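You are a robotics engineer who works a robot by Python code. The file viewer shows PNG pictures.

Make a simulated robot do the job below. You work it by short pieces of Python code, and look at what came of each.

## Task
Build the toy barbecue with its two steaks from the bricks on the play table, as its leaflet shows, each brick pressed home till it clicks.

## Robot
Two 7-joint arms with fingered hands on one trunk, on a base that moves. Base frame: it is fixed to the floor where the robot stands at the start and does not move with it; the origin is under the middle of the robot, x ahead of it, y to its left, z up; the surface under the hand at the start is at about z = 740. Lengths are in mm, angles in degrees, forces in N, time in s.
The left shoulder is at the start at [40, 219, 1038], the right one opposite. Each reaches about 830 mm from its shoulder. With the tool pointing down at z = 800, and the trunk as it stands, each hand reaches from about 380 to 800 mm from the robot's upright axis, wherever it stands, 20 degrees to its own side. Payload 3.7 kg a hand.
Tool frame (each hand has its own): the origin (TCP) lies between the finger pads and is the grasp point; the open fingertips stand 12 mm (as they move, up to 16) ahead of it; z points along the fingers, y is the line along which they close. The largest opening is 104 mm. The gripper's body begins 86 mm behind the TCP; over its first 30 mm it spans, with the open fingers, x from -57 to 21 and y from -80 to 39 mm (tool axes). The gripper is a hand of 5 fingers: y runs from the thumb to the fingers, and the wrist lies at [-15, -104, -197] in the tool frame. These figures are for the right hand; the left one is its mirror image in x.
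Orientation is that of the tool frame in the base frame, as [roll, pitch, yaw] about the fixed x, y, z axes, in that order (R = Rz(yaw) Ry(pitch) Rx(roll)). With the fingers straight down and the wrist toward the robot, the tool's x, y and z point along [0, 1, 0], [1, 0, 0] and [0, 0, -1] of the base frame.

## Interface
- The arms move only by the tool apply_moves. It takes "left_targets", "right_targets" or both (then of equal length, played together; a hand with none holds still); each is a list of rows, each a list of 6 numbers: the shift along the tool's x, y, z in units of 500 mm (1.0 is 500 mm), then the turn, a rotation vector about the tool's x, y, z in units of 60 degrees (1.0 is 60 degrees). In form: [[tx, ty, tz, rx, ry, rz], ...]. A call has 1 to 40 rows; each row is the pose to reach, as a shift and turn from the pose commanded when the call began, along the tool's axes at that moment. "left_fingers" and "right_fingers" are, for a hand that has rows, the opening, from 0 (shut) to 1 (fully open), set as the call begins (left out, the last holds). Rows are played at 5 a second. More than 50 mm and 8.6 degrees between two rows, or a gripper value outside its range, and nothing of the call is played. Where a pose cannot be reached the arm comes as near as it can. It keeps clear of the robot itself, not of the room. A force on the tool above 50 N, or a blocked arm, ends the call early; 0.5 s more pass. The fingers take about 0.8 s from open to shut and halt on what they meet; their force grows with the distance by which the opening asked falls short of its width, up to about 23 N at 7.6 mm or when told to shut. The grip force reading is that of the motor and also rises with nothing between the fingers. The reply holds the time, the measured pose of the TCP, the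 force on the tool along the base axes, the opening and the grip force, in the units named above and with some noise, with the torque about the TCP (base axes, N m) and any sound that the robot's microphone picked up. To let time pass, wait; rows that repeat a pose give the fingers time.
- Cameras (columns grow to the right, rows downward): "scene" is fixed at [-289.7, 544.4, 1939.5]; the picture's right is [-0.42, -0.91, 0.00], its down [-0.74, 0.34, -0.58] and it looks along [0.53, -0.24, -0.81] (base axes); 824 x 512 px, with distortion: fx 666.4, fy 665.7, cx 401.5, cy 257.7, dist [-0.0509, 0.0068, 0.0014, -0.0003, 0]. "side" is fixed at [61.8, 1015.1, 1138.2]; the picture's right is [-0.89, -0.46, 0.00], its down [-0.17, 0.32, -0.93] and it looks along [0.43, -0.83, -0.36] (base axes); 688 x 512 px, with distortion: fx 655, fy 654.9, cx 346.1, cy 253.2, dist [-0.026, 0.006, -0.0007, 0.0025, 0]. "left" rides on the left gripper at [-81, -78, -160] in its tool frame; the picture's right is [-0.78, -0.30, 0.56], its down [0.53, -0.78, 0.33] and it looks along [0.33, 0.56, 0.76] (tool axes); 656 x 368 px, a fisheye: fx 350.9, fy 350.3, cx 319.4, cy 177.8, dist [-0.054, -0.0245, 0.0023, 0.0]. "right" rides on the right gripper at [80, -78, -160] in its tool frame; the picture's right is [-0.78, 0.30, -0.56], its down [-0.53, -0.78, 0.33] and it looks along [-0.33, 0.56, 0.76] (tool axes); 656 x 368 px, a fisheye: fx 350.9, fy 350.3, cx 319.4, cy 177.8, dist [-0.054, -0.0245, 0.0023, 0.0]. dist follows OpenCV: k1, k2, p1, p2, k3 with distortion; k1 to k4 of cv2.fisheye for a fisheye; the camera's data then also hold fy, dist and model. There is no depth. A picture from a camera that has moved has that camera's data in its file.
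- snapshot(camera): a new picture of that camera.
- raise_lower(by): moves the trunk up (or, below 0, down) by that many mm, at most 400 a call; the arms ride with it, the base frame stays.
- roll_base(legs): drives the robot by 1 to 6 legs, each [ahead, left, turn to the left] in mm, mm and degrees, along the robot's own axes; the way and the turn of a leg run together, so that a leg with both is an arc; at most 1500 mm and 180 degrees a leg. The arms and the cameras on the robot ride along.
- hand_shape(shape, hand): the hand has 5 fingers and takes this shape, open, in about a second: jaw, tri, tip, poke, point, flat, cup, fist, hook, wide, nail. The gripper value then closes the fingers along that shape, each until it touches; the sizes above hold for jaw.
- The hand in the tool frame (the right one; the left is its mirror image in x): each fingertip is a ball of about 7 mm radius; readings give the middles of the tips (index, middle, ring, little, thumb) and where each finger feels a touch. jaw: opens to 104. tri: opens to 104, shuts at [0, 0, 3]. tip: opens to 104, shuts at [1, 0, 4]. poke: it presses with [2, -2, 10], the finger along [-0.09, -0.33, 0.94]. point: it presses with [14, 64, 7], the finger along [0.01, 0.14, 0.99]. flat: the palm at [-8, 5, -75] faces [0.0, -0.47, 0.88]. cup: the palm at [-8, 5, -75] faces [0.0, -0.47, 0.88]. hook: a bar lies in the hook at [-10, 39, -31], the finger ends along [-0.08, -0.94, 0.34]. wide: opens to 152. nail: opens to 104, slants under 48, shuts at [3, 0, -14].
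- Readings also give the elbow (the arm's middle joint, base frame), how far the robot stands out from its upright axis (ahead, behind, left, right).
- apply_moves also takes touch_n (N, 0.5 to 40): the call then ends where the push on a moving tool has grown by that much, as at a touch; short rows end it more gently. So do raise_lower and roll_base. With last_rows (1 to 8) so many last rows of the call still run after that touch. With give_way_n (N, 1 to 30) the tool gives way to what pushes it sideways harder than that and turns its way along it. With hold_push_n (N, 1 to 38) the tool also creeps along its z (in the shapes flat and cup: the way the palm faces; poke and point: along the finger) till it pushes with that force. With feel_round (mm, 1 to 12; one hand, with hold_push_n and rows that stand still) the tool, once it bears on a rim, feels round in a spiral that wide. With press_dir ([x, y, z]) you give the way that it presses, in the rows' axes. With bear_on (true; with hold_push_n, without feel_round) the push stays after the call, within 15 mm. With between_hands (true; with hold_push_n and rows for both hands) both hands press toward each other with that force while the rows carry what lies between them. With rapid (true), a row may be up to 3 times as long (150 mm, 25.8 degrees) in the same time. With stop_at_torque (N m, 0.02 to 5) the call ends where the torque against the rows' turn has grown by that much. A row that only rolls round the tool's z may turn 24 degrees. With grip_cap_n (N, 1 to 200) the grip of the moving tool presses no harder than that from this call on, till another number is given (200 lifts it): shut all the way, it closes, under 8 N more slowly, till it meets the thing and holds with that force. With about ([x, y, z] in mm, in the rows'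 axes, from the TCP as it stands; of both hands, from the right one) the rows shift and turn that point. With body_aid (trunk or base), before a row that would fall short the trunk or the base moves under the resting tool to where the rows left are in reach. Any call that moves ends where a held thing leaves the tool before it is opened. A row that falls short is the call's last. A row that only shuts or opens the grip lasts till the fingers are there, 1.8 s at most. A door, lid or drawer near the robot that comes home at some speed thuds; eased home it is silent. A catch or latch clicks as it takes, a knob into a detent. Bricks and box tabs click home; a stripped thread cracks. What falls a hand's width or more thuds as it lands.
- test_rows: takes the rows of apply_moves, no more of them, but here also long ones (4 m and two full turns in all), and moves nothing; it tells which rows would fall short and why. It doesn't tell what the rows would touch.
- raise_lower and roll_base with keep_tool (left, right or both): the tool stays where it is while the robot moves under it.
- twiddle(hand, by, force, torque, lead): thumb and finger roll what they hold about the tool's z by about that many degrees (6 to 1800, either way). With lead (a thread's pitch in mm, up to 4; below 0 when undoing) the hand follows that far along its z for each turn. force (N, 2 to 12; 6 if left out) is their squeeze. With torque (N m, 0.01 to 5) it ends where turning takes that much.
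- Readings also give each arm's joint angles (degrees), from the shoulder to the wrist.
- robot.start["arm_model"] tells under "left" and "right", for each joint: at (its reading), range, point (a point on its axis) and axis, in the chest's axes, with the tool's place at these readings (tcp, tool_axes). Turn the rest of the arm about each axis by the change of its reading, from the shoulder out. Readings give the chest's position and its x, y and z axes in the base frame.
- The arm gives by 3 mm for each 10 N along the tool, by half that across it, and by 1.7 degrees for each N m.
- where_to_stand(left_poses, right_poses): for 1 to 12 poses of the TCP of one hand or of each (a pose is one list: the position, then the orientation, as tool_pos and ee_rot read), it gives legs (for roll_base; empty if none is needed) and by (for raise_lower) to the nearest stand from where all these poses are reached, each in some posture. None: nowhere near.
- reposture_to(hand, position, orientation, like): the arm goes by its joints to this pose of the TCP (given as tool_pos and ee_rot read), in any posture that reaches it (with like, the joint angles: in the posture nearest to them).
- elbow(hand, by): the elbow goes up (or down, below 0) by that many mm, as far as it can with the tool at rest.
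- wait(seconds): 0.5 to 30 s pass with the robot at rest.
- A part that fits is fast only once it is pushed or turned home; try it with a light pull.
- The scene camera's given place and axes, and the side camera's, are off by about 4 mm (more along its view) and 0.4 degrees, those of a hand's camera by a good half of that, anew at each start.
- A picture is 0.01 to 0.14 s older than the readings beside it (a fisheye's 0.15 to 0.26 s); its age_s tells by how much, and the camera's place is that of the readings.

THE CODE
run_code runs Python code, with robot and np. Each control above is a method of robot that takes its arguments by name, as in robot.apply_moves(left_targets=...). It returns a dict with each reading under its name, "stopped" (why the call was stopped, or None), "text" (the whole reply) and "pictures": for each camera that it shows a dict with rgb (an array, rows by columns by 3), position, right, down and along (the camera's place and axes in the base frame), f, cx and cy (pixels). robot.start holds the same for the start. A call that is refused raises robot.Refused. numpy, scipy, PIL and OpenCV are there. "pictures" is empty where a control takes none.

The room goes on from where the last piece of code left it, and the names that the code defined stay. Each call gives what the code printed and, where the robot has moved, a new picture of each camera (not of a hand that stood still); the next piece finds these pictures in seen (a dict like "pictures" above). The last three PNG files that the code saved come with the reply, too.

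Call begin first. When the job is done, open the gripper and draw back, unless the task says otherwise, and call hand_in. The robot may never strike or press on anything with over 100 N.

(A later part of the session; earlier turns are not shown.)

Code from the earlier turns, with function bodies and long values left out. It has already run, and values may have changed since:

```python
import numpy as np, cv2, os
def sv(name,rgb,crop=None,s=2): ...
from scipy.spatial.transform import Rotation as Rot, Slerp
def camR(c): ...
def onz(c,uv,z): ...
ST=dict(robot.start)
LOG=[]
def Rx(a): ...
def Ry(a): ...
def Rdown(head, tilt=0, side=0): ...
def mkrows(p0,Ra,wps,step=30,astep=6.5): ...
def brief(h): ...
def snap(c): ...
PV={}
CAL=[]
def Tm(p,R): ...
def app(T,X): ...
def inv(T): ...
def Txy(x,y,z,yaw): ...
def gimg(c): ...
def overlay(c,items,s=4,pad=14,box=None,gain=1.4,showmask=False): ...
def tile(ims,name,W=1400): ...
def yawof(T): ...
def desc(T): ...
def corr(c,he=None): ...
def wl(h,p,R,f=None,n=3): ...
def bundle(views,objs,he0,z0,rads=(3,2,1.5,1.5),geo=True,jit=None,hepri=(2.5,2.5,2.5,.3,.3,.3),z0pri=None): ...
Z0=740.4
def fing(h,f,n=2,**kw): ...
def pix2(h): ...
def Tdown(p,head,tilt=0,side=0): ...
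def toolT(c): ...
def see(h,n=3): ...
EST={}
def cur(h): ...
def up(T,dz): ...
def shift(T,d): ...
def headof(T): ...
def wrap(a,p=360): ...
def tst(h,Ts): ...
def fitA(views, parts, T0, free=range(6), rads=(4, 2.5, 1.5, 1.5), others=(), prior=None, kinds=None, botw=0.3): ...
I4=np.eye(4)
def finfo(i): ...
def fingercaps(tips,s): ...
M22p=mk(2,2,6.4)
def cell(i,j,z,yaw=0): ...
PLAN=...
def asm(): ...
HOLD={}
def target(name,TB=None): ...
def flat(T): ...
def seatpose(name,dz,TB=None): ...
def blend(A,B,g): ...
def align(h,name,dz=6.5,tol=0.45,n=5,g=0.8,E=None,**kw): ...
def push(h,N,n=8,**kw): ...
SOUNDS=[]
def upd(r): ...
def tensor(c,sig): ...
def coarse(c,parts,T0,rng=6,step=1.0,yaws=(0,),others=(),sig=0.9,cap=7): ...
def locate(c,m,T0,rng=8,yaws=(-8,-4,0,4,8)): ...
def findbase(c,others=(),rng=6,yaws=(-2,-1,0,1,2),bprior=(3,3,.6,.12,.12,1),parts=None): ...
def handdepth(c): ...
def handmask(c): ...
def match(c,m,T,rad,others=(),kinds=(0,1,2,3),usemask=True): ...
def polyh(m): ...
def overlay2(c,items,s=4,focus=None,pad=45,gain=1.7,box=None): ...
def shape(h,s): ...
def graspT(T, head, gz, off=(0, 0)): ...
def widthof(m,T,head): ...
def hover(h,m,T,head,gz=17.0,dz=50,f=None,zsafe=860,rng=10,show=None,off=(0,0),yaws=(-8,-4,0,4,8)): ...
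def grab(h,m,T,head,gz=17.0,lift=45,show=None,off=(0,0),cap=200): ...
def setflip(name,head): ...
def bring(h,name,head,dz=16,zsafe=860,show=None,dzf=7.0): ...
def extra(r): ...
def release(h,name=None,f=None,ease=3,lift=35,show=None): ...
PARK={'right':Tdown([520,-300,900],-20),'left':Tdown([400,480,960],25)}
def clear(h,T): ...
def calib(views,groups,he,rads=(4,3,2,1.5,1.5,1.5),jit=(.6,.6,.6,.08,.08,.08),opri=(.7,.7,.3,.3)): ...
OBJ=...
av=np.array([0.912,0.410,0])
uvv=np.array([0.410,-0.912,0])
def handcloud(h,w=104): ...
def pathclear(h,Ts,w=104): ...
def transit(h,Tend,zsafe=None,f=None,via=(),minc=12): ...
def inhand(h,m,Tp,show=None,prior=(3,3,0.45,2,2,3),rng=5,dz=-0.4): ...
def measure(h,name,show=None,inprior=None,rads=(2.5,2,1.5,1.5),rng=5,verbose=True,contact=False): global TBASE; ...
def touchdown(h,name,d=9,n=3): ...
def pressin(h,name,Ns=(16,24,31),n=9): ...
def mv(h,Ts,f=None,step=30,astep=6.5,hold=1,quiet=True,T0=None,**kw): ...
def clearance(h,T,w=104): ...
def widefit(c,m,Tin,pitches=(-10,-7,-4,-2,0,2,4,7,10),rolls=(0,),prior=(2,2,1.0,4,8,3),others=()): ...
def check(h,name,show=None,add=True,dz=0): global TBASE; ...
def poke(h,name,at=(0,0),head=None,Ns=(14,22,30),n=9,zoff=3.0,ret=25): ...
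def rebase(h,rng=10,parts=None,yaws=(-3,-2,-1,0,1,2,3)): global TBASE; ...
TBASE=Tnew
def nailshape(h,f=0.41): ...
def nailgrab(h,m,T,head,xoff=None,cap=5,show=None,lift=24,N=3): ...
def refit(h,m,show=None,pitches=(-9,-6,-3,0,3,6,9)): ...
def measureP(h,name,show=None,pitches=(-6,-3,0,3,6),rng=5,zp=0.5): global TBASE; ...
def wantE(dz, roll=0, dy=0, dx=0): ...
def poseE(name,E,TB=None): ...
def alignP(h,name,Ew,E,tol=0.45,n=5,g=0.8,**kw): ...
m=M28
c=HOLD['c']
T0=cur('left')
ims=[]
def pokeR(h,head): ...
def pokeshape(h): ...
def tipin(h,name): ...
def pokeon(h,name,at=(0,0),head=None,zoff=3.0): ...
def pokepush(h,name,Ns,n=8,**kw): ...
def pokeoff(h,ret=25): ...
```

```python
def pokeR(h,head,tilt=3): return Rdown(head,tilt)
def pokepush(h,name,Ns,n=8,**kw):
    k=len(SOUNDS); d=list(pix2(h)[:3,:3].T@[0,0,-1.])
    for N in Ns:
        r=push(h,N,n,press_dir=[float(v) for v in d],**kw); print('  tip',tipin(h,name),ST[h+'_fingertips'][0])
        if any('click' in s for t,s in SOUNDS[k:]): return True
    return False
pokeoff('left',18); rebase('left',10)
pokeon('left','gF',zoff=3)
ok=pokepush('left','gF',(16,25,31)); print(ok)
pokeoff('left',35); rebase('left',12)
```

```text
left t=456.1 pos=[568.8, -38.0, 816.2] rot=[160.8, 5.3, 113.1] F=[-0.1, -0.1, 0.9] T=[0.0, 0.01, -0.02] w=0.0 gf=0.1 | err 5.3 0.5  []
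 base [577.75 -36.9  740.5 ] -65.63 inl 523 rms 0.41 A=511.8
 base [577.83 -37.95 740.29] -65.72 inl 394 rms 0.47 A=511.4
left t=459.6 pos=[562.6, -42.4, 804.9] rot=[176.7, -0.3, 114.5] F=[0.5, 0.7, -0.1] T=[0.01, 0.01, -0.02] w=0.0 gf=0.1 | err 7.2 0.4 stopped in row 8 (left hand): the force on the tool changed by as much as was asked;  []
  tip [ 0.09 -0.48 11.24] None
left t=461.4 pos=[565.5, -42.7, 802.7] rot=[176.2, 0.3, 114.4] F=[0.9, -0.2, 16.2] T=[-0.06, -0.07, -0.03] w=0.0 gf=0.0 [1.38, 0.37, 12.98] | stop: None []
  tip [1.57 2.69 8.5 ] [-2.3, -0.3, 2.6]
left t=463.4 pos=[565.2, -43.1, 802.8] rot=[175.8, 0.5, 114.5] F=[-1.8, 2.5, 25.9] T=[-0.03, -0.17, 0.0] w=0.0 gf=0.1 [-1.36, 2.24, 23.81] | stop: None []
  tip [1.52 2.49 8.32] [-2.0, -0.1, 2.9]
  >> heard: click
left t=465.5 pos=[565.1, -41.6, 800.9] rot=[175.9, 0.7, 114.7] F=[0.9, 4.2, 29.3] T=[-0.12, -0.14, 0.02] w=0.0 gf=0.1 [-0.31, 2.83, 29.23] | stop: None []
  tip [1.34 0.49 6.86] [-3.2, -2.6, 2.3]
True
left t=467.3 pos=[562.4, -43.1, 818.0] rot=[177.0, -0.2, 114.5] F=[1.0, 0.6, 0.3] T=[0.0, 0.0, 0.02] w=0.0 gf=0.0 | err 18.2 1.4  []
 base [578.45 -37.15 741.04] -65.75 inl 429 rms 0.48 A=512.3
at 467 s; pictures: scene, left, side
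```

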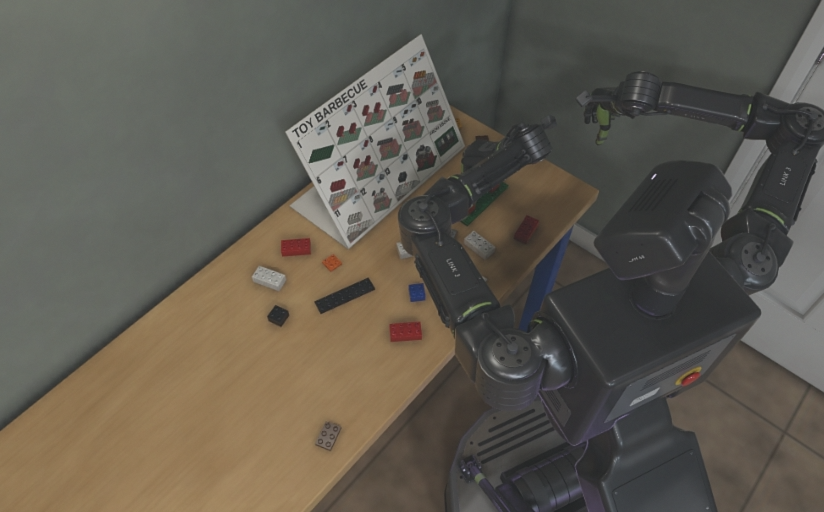

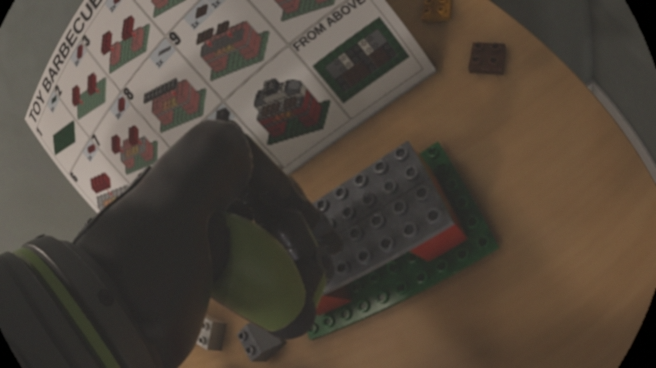

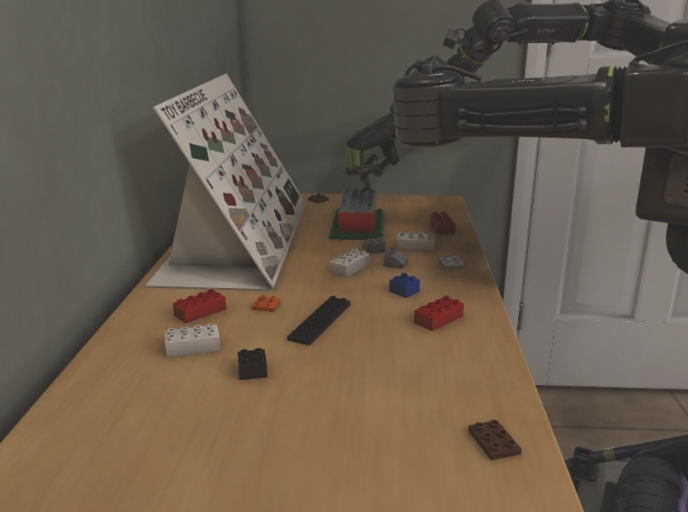

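```python
def pokeoff(h,ret=25):
    Fz=ST[h+'_ft_force'][2]; T0=pix2(h); rows=mkrows(T0[:3,3],T0[:3,:3],[(T0[:3,3]+[0,0,ret+max(0,Fz)*0.6],T0[:3,:3])],9)
    r=upd(robot.apply_moves(**{h+'_targets':rows+[rows[-1]]*2})); LOG.append(r); EST[h]=pix2(h)
T0=cur('left'); mv('left',Tdown(T0[:3,3]+[0,0,30]-50*uvv,24),hold=3)
ims=[]; check('left','gF',ims)
m,T=OBJ['O']
transit('left',Tdown([500,300,840],15),850); nailshape('left')
T=hover('left',m,T,15,gz=0,dz=50,f=0.41,zsafe=800,show=ims,yaws=tuple(range(-40,45,5))); OBJ['O']=(m,T)
print([ (hd,np.round(clearance('left',graspT(T,hd,-8),42))) for hd in (yawof(T),yawof(T)-90,yawof(T)+90)])
tile(ims,'a.png',1800)
```

```text
CHECK gF [ 0.09 -0.26 -0.18] [-0.96  0.05 -0.  ] inl 305 rms 0.41 | base [577.53 -35.99 739.55] -65.97 inl 534 rms 0.43
 found xyz=[536.05 334.   740.4 ] rpy=[ 0.    0.   16.17] inl 88 rms 0.44
[(np.float64(16.168663318297305), array([ 24., 165.])), (np.float64(-73.8313366817027), array([  4., 135.])), (np.float64(106.1686633182973), array([-12., 128.]))]
at 477 s; pictures: scene, left, side, a.png
```

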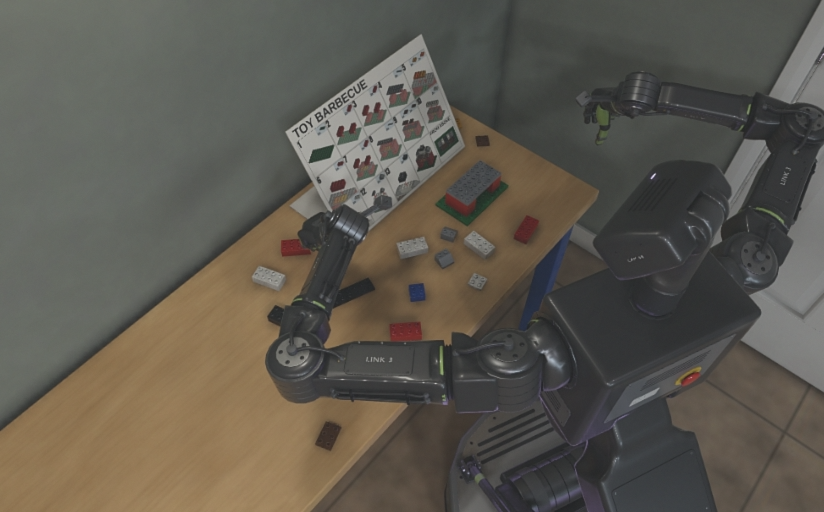

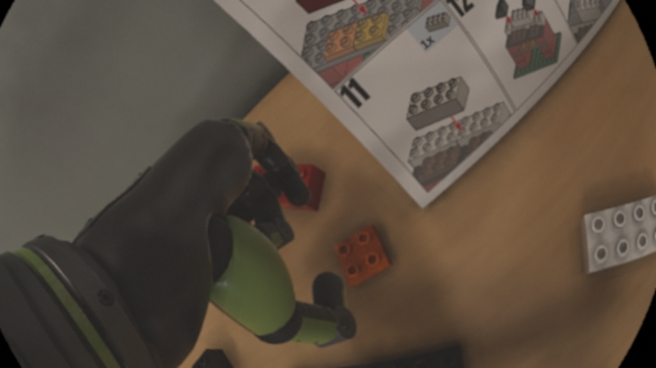

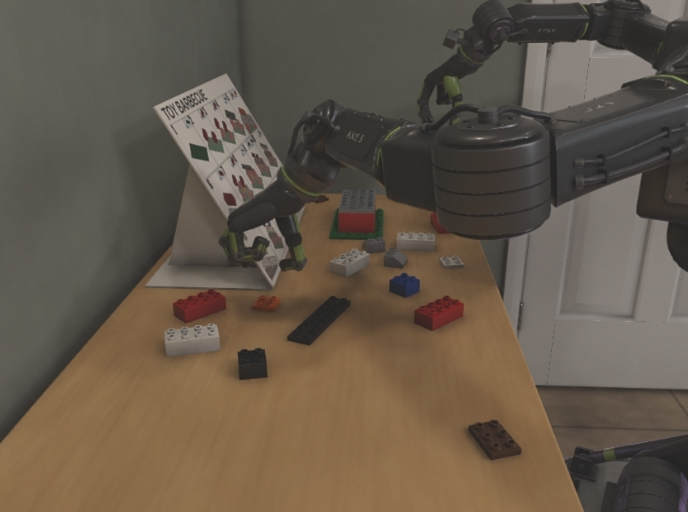

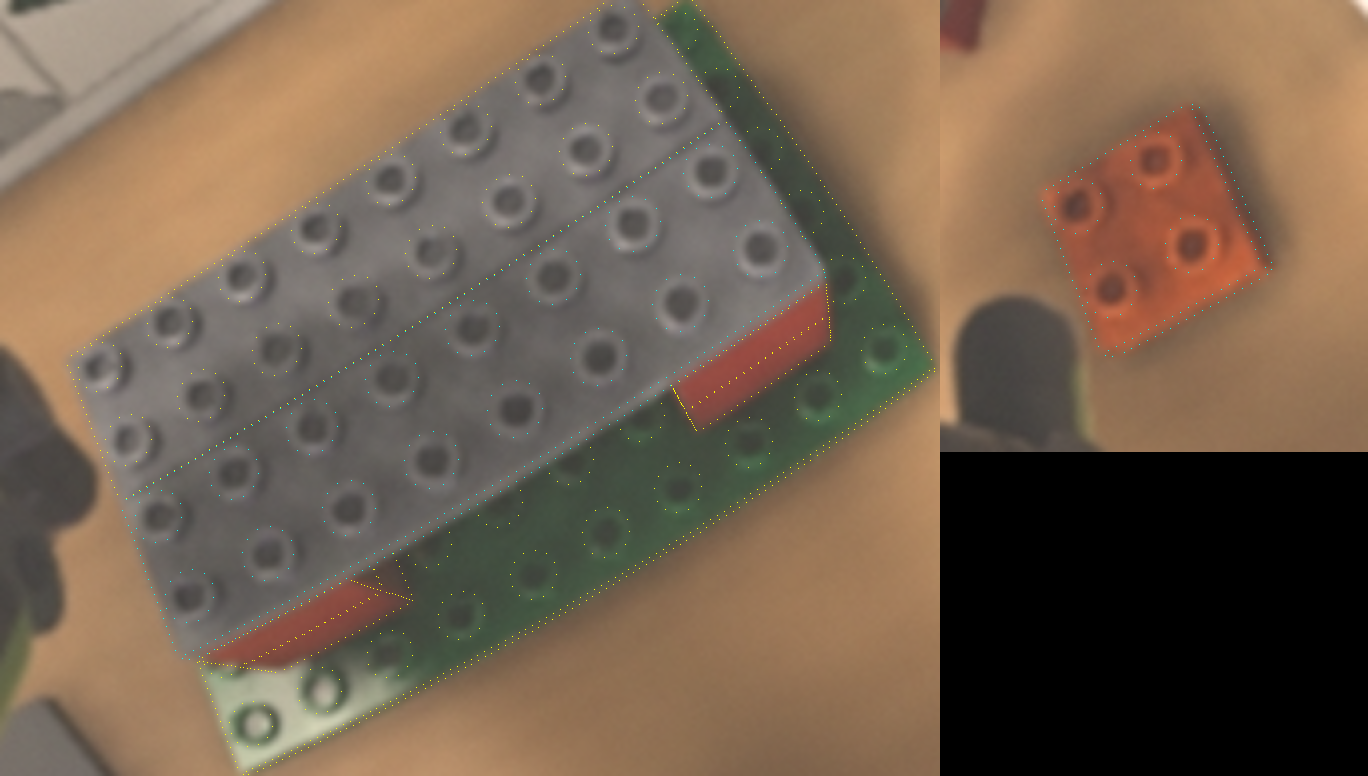

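```python
ims=[]
nailgrab('left',m,T,16,show=ims)
mv('left',shift(up(cur('left'),45),-30*av),step=12,hold=1)
Tf=HOLD['Tin'].copy(); HOLD['Tin']=HOLD['Tflat']; setflip('orange',24); Tt=poseE('orange',wantE(25),TBASE); HOLD['Tin']=Tf
Ts=[Tdown([490,170,825],20)]
print(tst('left',Ts+[Tt]),pathclear('left',Ts+[Tt],30))
mv('left',Ts,step=18,astep=4,hold=1); refit('left',m,ims)
mv('left',Tt,step=14,astep=3,hold=3)
E=measureP('left','orange',rng=6,show=ims); tile(ims,'a.png',1800)
```

```text
found xyz=[535.85 333.44 740.4 ] rpy=[ 0.    0.   16.16] inl 73 rms 0.38
 over xyz=[-0.63 -1.01 -4.88] rpy=[-179.95   -0.15   89.96]
left t=481.6 pos=[537.0, 334.3, 733.3] rot=[179.8, 0.0, 106.1] F=[-0.1, -0.5, 1.7] T=[0.0, -0.02, 0.0] w=42.7 gf=0.1 | err 4.8 0.1 stopped in row 5 (left hand): the force on the tool changed by as much as was asked;  []
left t=482.6 pos=[537.0, 334.0, 733.2] rot=[179.7, 0.1, 106.0] F=[0.8, -0.4, 3.6] T=[-0.01, -0.07, -0.04] w=42.5 gf=0.0 [0.38, -0.28, 2.76] | stop: None []
left t=485.2 pos=[536.0, 333.9, 733.8] rot=[179.9, 0.0, 106.1] F=[-0.1, -0.2, 4.0] T=[0.01, -0.02, -0.01] w=27.0 gf=5.1 [-0.55, -0.09, 3.23] | stop: None []
[[-0.3, 15.6, -9.7], None, None, None, [0.4, -16.7, -10.1]]
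 shut xyz=[-0.47 -1.25 -7.58] rpy=[-179.95   -0.1    90.15] inl 40 rms 0.38
[[-0.5, 15.3, -10.6], None, None, None, [1.1, -17.7, -10.0]] 26.5
 in hand xyz=[ 0.17 -1.07 -6.57] rpy=[-175.35    0.08   90.85] inl 43 rms 0.37 w 26.5 4.5
every row is in reach [ 40.27 203.07]
 in hand xyz=[ 0.56 -1.24 -6.44] rpy=[-171.62   -0.26   90.08] inl 66 rms 0.41 w 26.0 4.9
 part vs seat [-1.74 -0.96 25.61] [ 3.78  9.94 -2.05] | in [ 0.37 -1.67 -6.32] [-169.88    3.31] inl 46 rms 0.41 | base [578.9  -37.51 740.02] -65.77 inl 646 rms 0.39
at 495 s; pictures: scene, left, side, a.png
```

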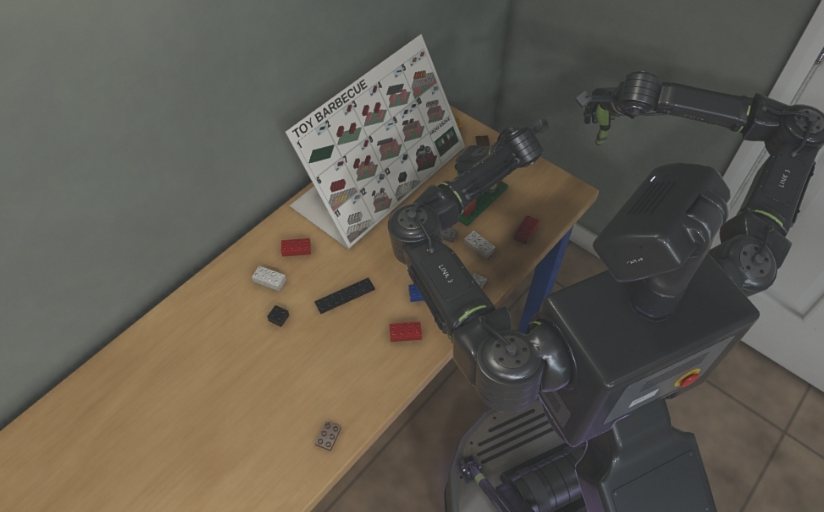

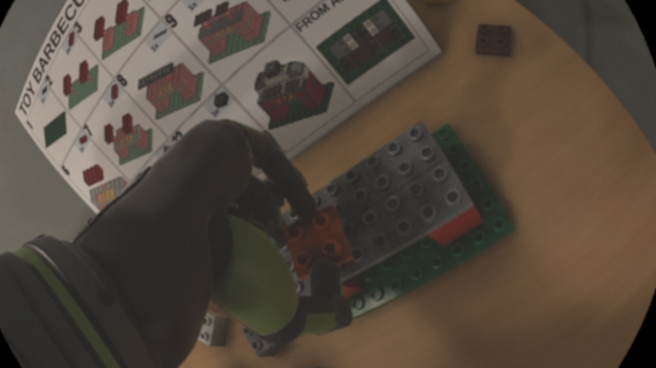

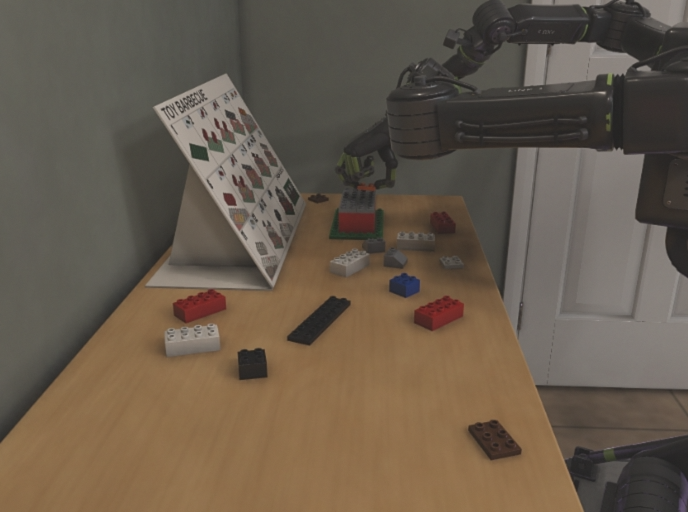

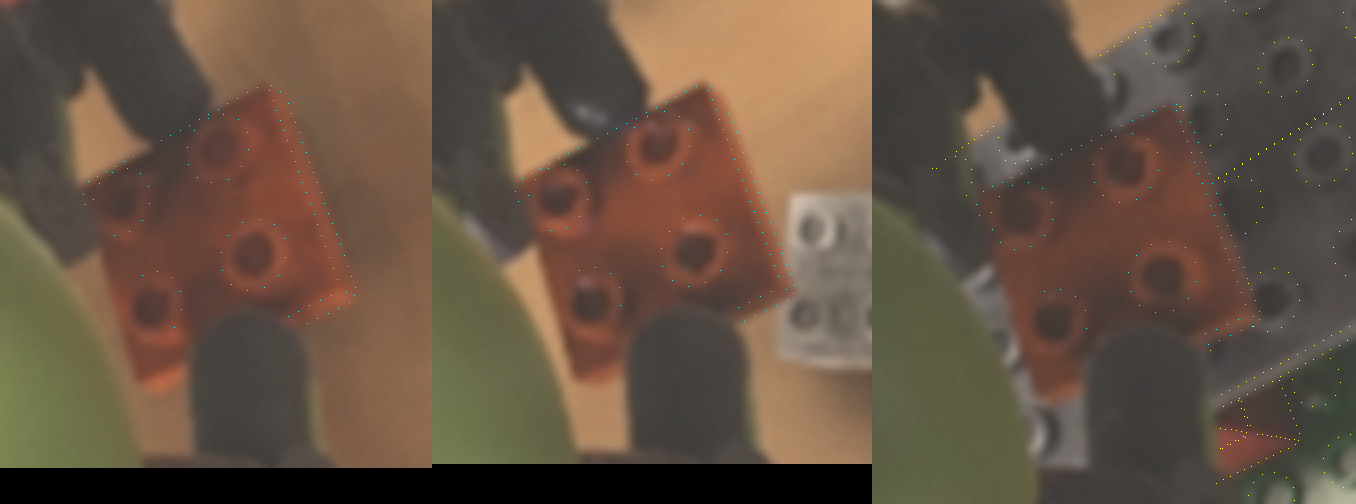

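```python
def fingercaps(tips,s):
    out=[]; th=np.array(tips[4],float); nail=-25<th[2]<-8; tuck=th[2]<=-25
    if nail: ip=th+[0,-23,-2]; mp=np.array([-2*s,-43,-50.]); tb=np.array([-6*s,-28,-90.]); out+=[(th,ip,6.5,8),(ip,mp,8,10),(mp,tb,11,13)]
    elif tuck: ip=th+[0,-18,12]; mp=np.array([-2*s,-45,-50.]); tb=np.array([-6*s,-28,-90.]); out+=[(th,ip,7.5,9),(ip,mp,9,11),(mp,tb,12,14)]
    else:
        ip=th+[0,-3,-22]; mp=np.array([-2*s,th[1]*0.55-12,-52.]); tb=np.array([-4*s,-10,-85.]); out+=[(th,ip,7.5,9.5),(ip,mp,9.5,12),(mp*0.85+tb*0.15,tb,15,19)]
    for k in range(4):
        t=np.array(tips[k],float); kb=np.array([s*(8-17*k),32,-75.])
        if t[2]>-30:
            dp=t+([0,14,-12] if nail else [0,5,-20]); pp=(dp+kb)/2+[0,8,4]; out+=[(t,dp,7,8.5),(dp,pp,8.5,10),(pp,kb,10,12)]
        else: out+=[(t,t+[0,5,18],7,7),(t+[0,5,18],t+[0,28,24],7,8),(t+[0,28,24],kb,8,10)]
    return out
def widefit(c,m,Tin,pitches=(-10,-7,-4,-2,0,2,4,7,10),rolls=(0,),prior=(2,2,1.0,4,8,3),others=()):
    out=[]; prior=list(prior)
    if abs(Tin[1,0])>0.7: prior[3],prior[4]=prior[4],prior[3]
    for a in pitches:
      for b in rolls:
        T0=c['Tt']@Tm(Tin[:3,3],Ry(a)@Rx(b)@Tin[:3,:3])
        try:
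            T0=coarse(c,[(m,I4)],T0,2,1.0,(-2,0,2),others); T,i=fitA([c],[(m,I4)],T0,rads=(3,2,1.5,1.5),prior=prior,botw=1,others=others)
        except Exception as e: continue
        out.append((i['inl'],T,i))
    out.sort(key=lambda q:-q[0]); return out
E=measureP('left','orange'); E=measureP('left','orange')
mv('left',poseE('orange',wantE(14,1)),step=4,astep=2,hold=3); E=measureP('left','orange')
Ew=wantE(8,1); E=alignP('left','orange',Ew,E,pitches=(-2,0,2))
c=HOLD['c']; tile([overlay2(c,[(m,HOLD['Th'])]+[(a,HOLD['TB']@b) for a,b in asm()],s=6,pad=35)],'a.png')
sv('b.png',np.clip(snap('side')['rgb']*1.8,0,255),(310,150,410,250),7)
```

```text
part vs seat [-1.6  -0.88 25.46] [ 3.38  9.34 -2.28] | in [ 0.24 -1.59 -6.19] [-170.48    2.92] inl 58 rms 0.48 | base [578.88 -37.5  740.04] -65.78 inl 659 rms 0.39
 part vs seat [-1.61 -0.79 25.34] [ 3.42  9.   -2.57] | in [ 0.25 -1.5  -6.07] [-170.83    2.97] inl 59 rms 0.48 | base [578.89 -37.52 740.04] -65.78 inl 661 rms 0.39
 part vs seat [-0.29  0.04 14.1 ] [0.59 1.34 0.76] | in [ 0.53 -1.39 -6.  ] [-169.26    3.04] inl 57 rms 0.45 | base [578.71 -36.08 740.27] -65.85 inl 504 rms 0.39
 part vs seat [-0.02  0.88  8.11] [ 1.15 -0.06 -0.29] | in [ 0.47 -1.3  -5.86] [-169.63    3.14] inl 55 rms 0.41 | base [578.38 -36.55 739.62] -65.81 inl 515 rms 0.37
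 part vs seat [-0.57 -0.    7.93] [ 1.    0.33 -0.08] | in [ 0.58 -1.24 -5.75] [-169.31    3.07] inl 55 rms 0.44 | base [578.9  -37.58 740.38] -65.86 inl 525 rms 0.38
 part vs seat [ 0.4  -0.33  8.35] [ 1.41  0.14 -0.05] | in [ 0.66 -1.15 -5.64] [-169.21    3.16] inl 56 rms 0.44 | base [578.57 -37.23 740.74] -65.92 inl 506 rms 0.38
 part vs seat [0.13 0.12 8.15] [ 0.78 -0.03  0.06] | in [ 0.72 -1.14 -5.54] [-169.16    3.03] inl 54 rms 0.45 | base [577.45 -37.25 740.67] -65.91 inl 520 rms 0.38
at 501 s; pictures: scene, left, side, a.png, b.png
```

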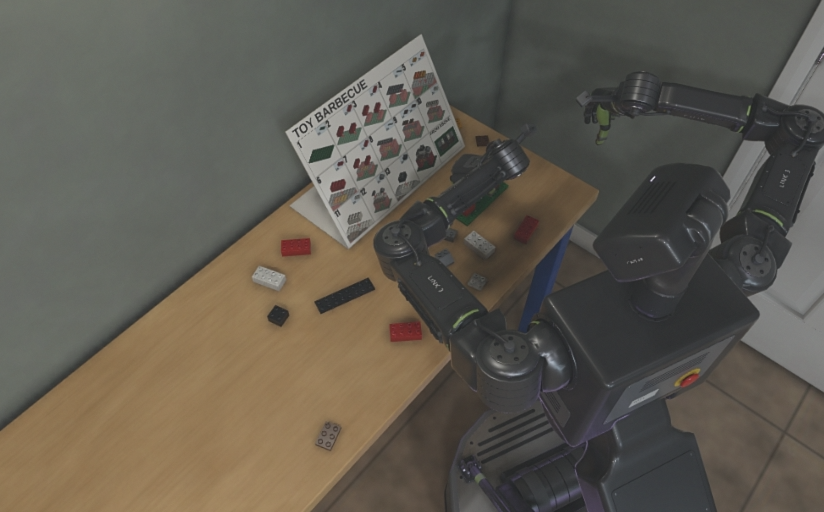

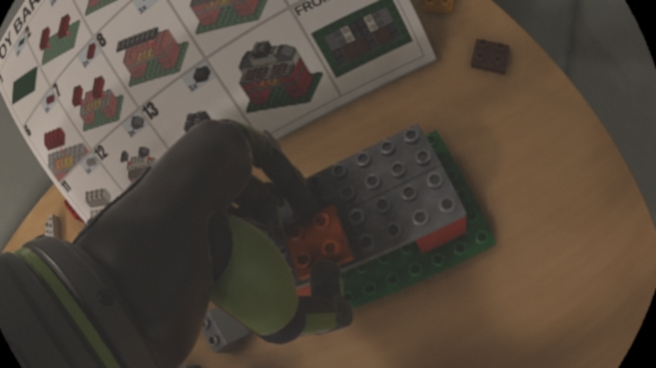

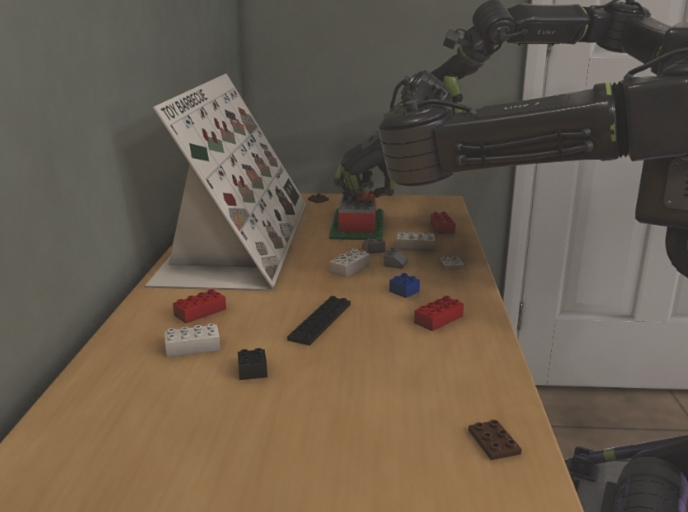

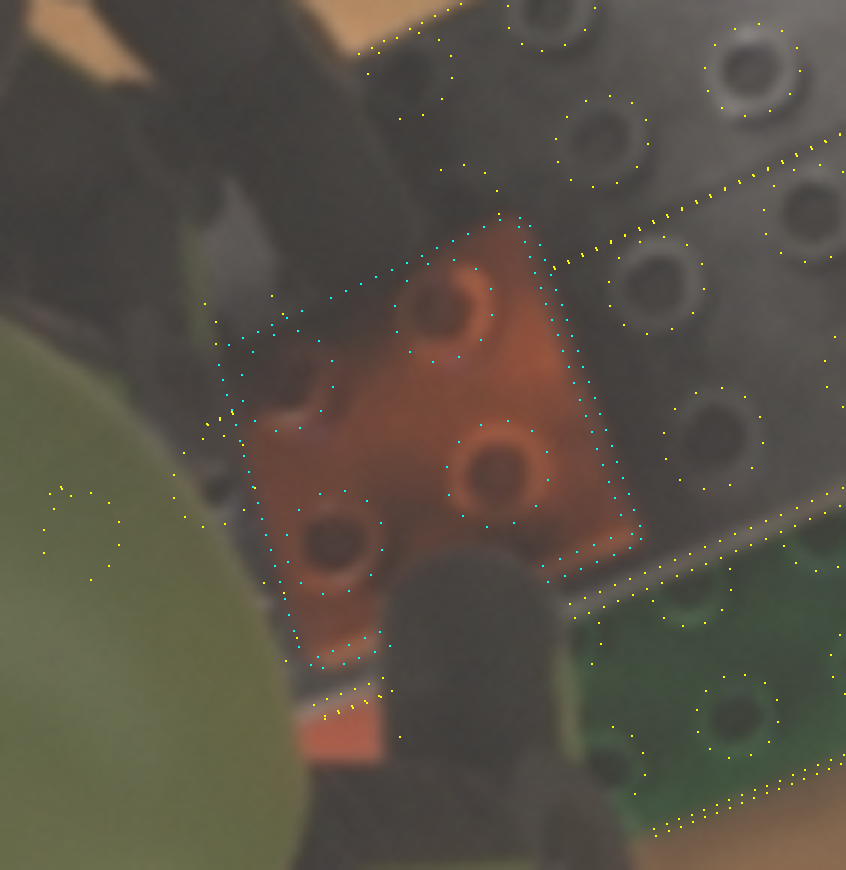

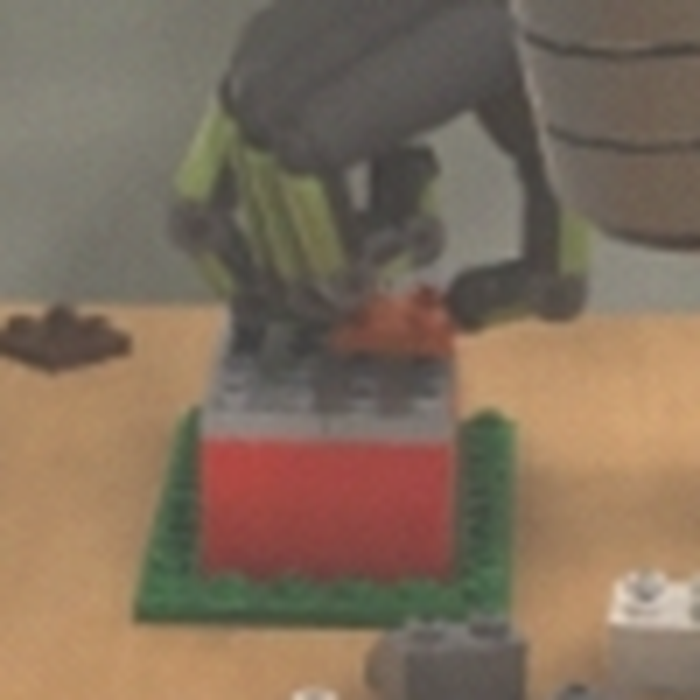

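```python
def setdownP(h,name,roll=1,dy=0,dzs=(5.5,3.5,2.0),N=2.5):
    for dz in dzs:
        r=mv(h,blend(cur(h),poseE(name,wantE(dz,roll,dy)),0.9),step=1,hold=2,touch_n=1.5); E=measureP(h,name,pitches=(-2,0,2),zp=0.3); print('  ',dz,r.get(h+'_mean force'),r.get(h+'_touch'))
        if r['stopped']: break
    if N: r=push(h,N,5); E=measureP(h,name,pitches=(-2,0,2),zp=0.5)
    return E
E=setdownP('left','orange')
c=HOLD['c']; tile([overlay2(c,[(m,HOLD['Th'])]+[(a,HOLD['TB']@b) for a,b in asm()],s=6,pad=35)],'a.png')
sv('b.png',np.clip(snap('side')['rgb']*1.8,0,255),(320,170,400,250),8)
```

```text
part vs seat [-0.06  0.21  6.36] [ 1.19 -0.25  0.01] | in [ 0.68 -1.07 -5.52] [-169.36    3.36] inl 51 rms 0.44 | base [578.54 -36.84 740.07] -65.88 inl 500 rms 0.38
   5.5 [0.33, 0.05, 0.3] [[1.9, 14.9, -9.4], None, None, None, [2.1, -17.0, -8.2]]
left t=503.1 pos=[557.6, -30.4, 790.1] rot=[-177.2, 10.7, 116.8] F=[0.7, 0.4, 0.2] T=[-0.02, 0.01, -0.02] w=25.8 gf=4.9 | err 1.3 0.2 stopped in row 5 (left hand): the force on the tool changed by as much as was asked;  []
 part vs seat [0.22 0.01 3.92] [ 1.36 -0.71 -0.56] | in [ 0.78 -0.93 -5.49] [-169.8    3.5] inl 55 rms 0.40 | base [577.2  -36.29 740.16] -65.73 inl 510 rms 0.37
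   3.5 [0.93, -0.47, 1.47] [[1.5, 14.4, -8.8], None, None, None, [2.1, -16.7, -7.9]]
left t=504.3 pos=[557.7, -30.5, 789.6] rot=[-177.2, 10.8, 116.7] F=[-1.1, -0.3, 2.5] T=[-0.02, 0.0, -0.02] w=26.4 gf=5.0 [0.05, 0.86, 2.08] | stop: None []
 part vs seat [0.12 0.13 3.52] [ 1.59 -0.2  -0.51] | in [ 0.98 -0.69 -5.45] [-169.22    3.72] inl 59 rms 0.37 | base [577.31 -36.32 740.  ] -65.81 inl 509 rms 0.39
at 504 s; pictures: scene, left, side, a.png, b.png
```

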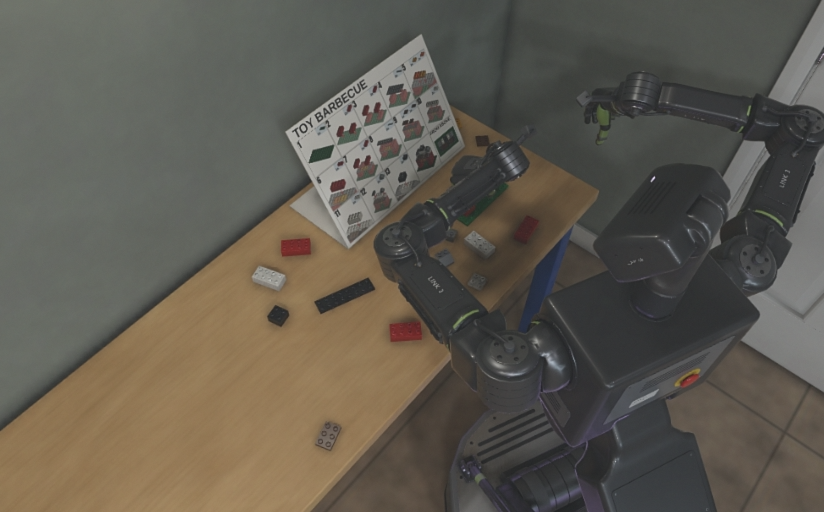

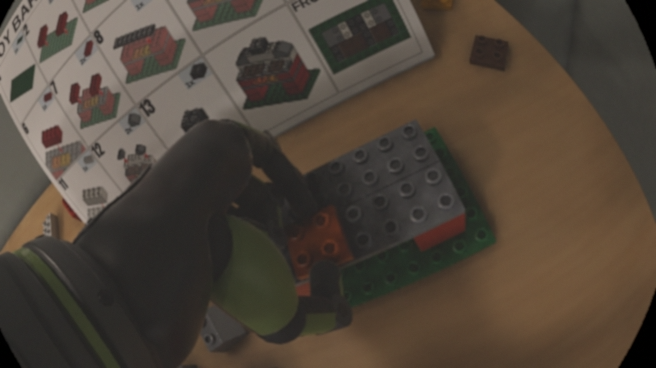

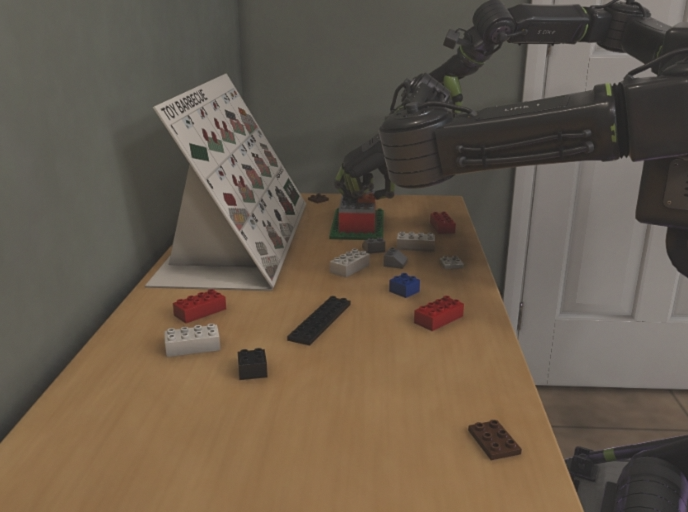

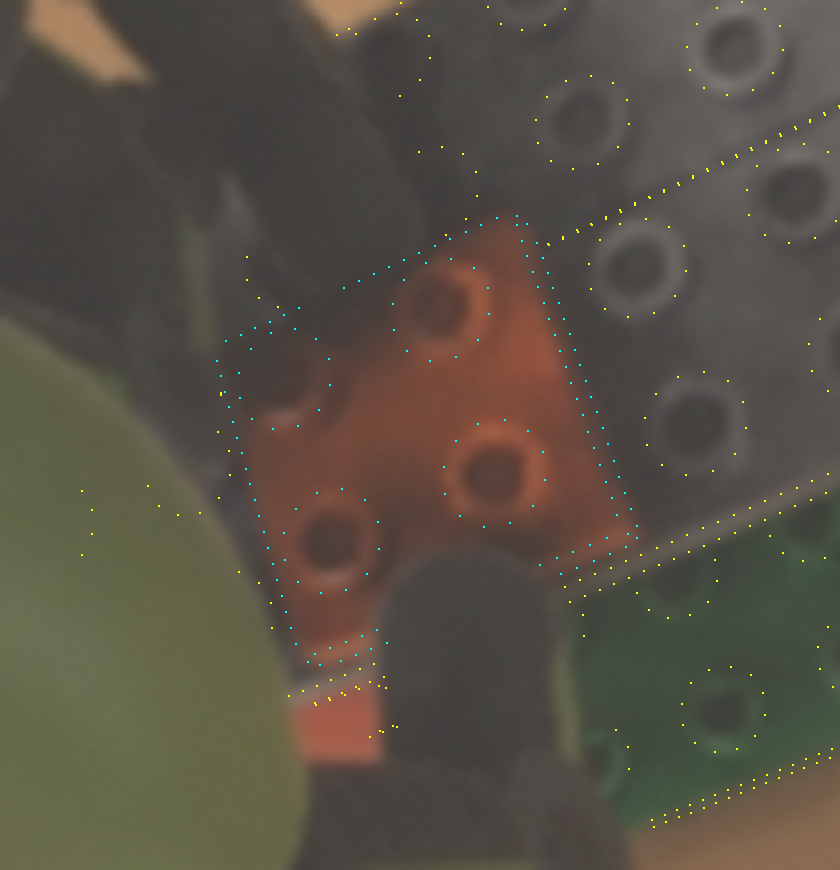

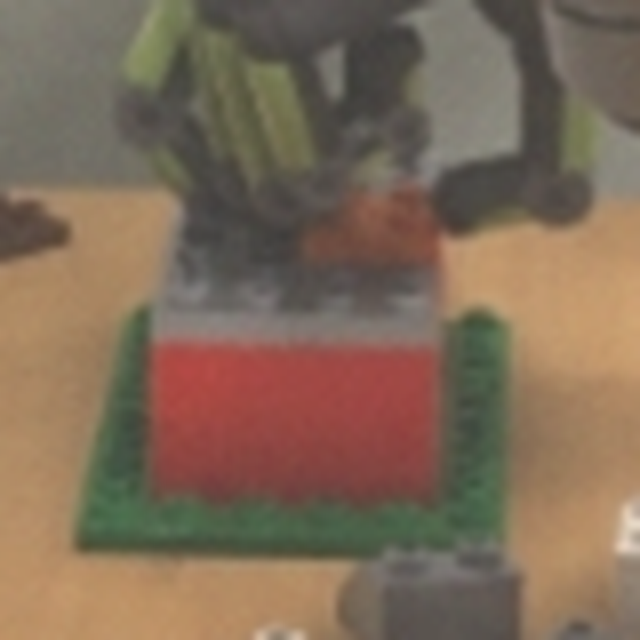

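```python
def letgoP(h,name,show=None,f=0.36):
    s=1 if h=='right' else -1
    fing(h,f,3); EST[h]=pix2(h)
    mv(h,up(cur(h),30),step=5,hold=1)
    T0=cur(h); mv(h,Tdown(T0[:3,3]+[0,0,20]+25*s*uvv,yawof(TBASE)+90),hold=3)
    return check(h,name,show,add=False,dz=3)
def pokehome(h,name,Ns=(10,16,23,30),at=(0,0),show=None):
    s=1 if h=='right' else -1
    pokeshape(h); pokeon(h,name,at=at,zoff=3); ok=pokepush(h,name,Ns); pokeoff(h,20); print('CLICK' if ok else 'NO CLICK')
    T0=cur(h); mv(h,Tdown(T0[:3,3]+[0,0,20]+45*s*uvv,yawof(TBASE)+90),hold=3)
    check(h,name,show,add=ok); return ok
ims=[]; E=letgoP('left','orange',ims)
if np.hypot(*E[:2,3])<1.3 and E[2,3]<4.3: pokehome('left','orange',show=ims)
tile(ims,'a.png',1800)
```

```text
CHECK orange [-0.08  0.25  2.67] [0.18 0.32 0.16] inl 105 rms 0.38 | base [578.72 -36.34 740.47] -65.84 inl 748 rms 0.44
 base [578.3  -37.2  740.58] -65.65 inl 765 rms 0.41 A=512.2
left t=514.0 pos=[556.5, -27.1, 812.2] rot=[176.9, 0.0, 114.3] F=[-0.4, -0.3, 0.4] T=[-0.03, -0.02, 0.02] w=0.1 gf=0.0 | err 8.1 0.2 stopped in row 8 (left hand): the force on the tool changed by as much as was asked;  []
  tip [ 0.02  2.75 11.43] [[-2.8, 5.3, 9.9], None, None, None, None]
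left t=516.1 pos=[557.7, -27.9, 808.9] rot=[176.7, 0.3, 114.3] F=[1.5, 0.2, 9.1] T=[0.0, -0.04, 0.02] w=0.1 gf=0.1 [1.81, 0.61, 7.84] | stop: None []
  tip [1.35 0.83 7.99] [-2.3, -0.4, 2.9]
  >> heard: click
left t=517.9 pos=[558.3, -25.9, 807.6] rot=[176.4, 0.4, 114.3] F=[0.2, 2.6, 14.7] T=[-0.03, -0.07, 0.0] w=0.1 gf=0.1 [-0.43, 0.78, 14.7] | stop: None []
  tip [-1.02  3.12  6.65] [-1.5, 0.5, 3.0]
CLICK
 CHECK orange [-0.24  0.16 -0.5 ] [0.66 0.5  0.29] inl 108 rms 0.38 | base [580.56 -35.47 740.87] -66.59 inl 829 rms 0.42
at 520 s; pictures: scene, left, side, a.png
```

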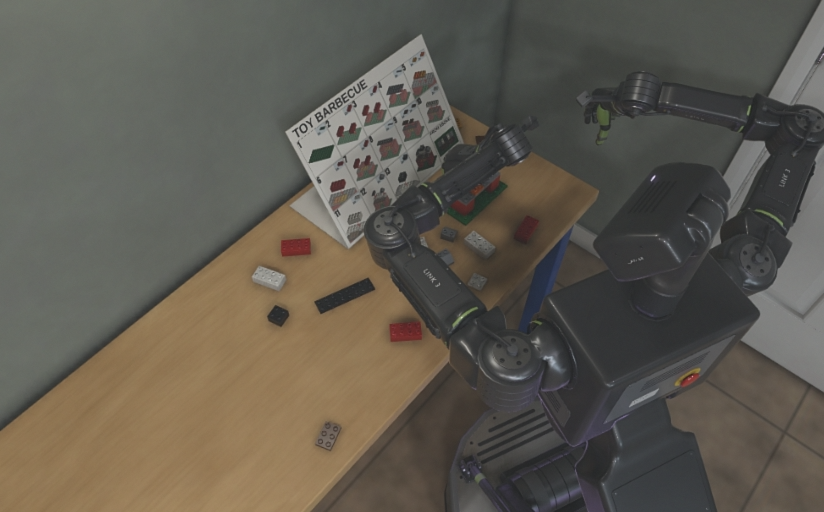

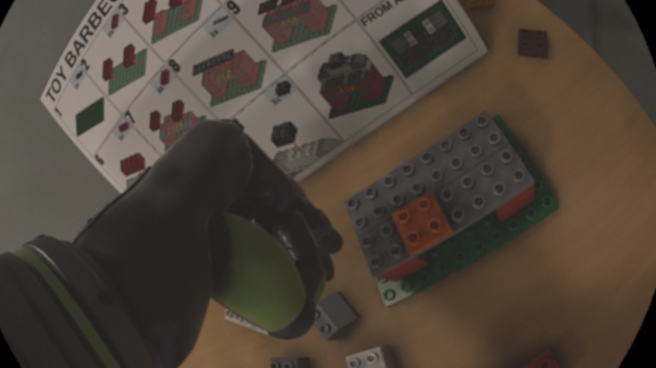

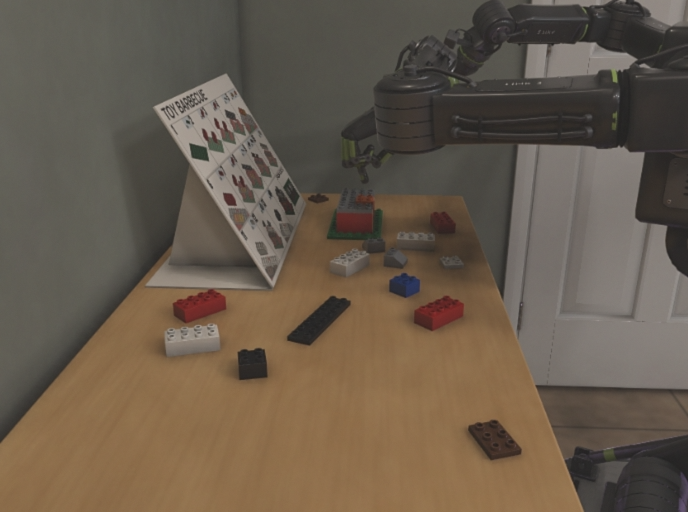

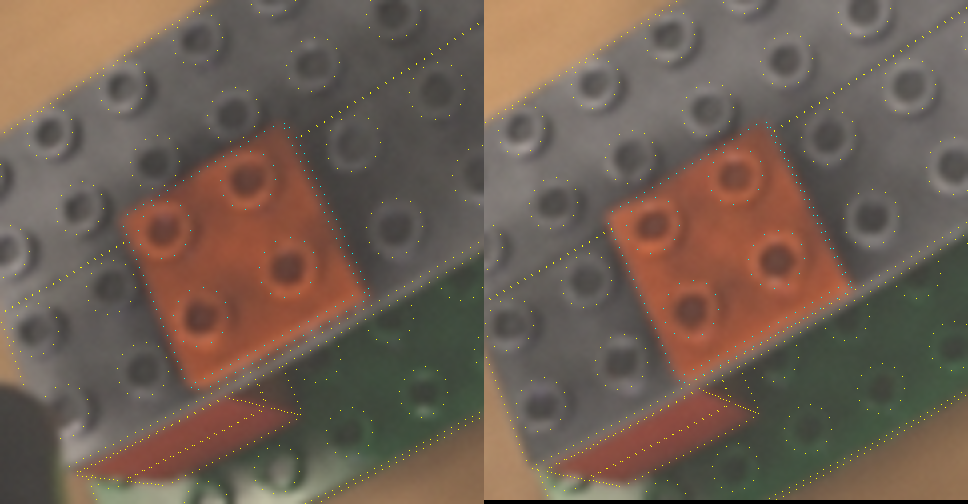

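```python
PARK['left']=Tdown([420,360,870],20)
transit('left',PARK['left'],860)
c=PV[(374,137)]; c.update(hand='right',tips=np.array([[6,-4,-56.],[-9,-6,-55],[-25,-9,-57],[-36,-10,-63],[21,20,-30]]),pos0=c['position'],R0=camR(c)); cc=corr(c)
X=onz(cc,(234,283),Z0+8)[0]; print(X,X@av,X@uvv)
TY,i=locate(cc,M22p,Txy(X[0],X[1],Z0,0),8,tuple(range(-45,45,5))); print(desc(TY),i['inl'],i['rms'])
cc=corr(CAL[3]); cc.pop('dep',None); X=onz(cc,(143,97),Z0+8)[0]
TB2,i=locate(cc,M22p,Txy(X[0],X[1],Z0,0),8,tuple(range(-45,45,5))); print(desc(TB2),i['inl'],i['rms'])
OBJ['Y']=(M22p,TY); OBJ['B2']=(M22p,TB2)
for k in ('Y','B2'):
    T=OBJ[k][1]
    for q in (-2,-1,0,1):
        hd=yawof(T)+90*q; Tg=graspT(T,hd,-8); print(k,round(hd),np.round(clearance('right',Tg,42)),tst('right',[up(Tg,100),Tg])[:330])
```

```text
[ 808.72 -113.06  748.4 ] 691.2037287254681 434.68545469521166
xyz=[ 812.69 -114.    740.4 ] rpy=[  0.    0.  -15.2] 66.01870597600936 0.5314341225496565
xyz=[ 727.6 -145.7  740.4] rpy=[  0.     0.   -20.39] 97.35563544631003 0.3838583717108785
Y -195 [-16.   6.] right hand would fall short: row 7, 8, 9, 10, 11, 12, 13, 14, 15, 16, 17 (row 7: the arm is stretched; short by 12.0 mm and 5.0 degrees; no clear posture reaches the last pose from here; it does with the base 450.0 mm ahead and 0.0 to the left; with body_aid the robot looks for a place from which the rows are in reach)
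Y -105 [-60.  16.] right hand would fall short: row 5, 6, 7, 8, 9, 10 (row 5: the arm is stretched; short by 15.0 mm and 4.0 degrees; no clear posture reaches the last pose from here; it does with the base 300.0 mm ahead and 0.0 to the left; with body_aid the robot looks for a place from which the rows are in reach)
Y -15 [ -4. 103.] right hand would fall short: row 5, 6, 7, 8 (row 5: the arm is stretched; short by 15.0 mm and 0.0 degrees; no clear posture reaches the last pose from here; it does with the base 200.0 mm ahead and 0.0 to the left; with body_aid the robot looks for a place from which the rows are in reach)
Y 75 [-4. 91.] right hand would fall short: row 4, 5, 6, 7, 8, 9, 10 (row 4: joint 7 at its end (1 is at the shoulder); short by 13.0 mm and 3.0 degrees; no clear posture reaches the last pose from here; it does with the base 200.0 mm ahead and 0.0 to the left and the trunk moved by -150.0; with body_aid the robot looks for a place from which 
B2 -200 [ 12. 102.] right hand would fall short: row 5, 6, 7, 8, 9, 10, 11, 12, 13, 14, 15, 16, 17 (row 5: joint 7 at its end (1 is at the shoulder); short by 18.0 mm and 12.0 degrees; no clear posture reaches the last pose from here; it does with the base 300.0 mm ahead and 0.0 to the left; with body_aid the robot looks for a place from which the 
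B2 -110 [ -1. 106.] right hand would fall short: row 6, 7, 8, 9, 10 (row 6: the arm is stretched; short by 13.0 mm and 4.0 degrees; no clear posture reaches the last pose from here; it does with the base 200.0 mm ahead and 0.0 to the left; with body_aid the robot looks for a place from which the rows are in reach)
B2 -20 [ 41. 196.] every row is in reach
B2 70 [  2. 183.] right hand would fall short: row 5, 6, 7, 8, 9, 10 (row 5: joint 7 at its end (1 is at the shoulder); short by 27.0 mm and 10.0 degrees; no clear posture reaches the last pose from here; it does with the base 100.0 mm ahead and 0.0 to the left and the trunk moved by -150.0; with body_aid the robot looks for a place from which th
at 523 s; pictures: scene, left, side
```

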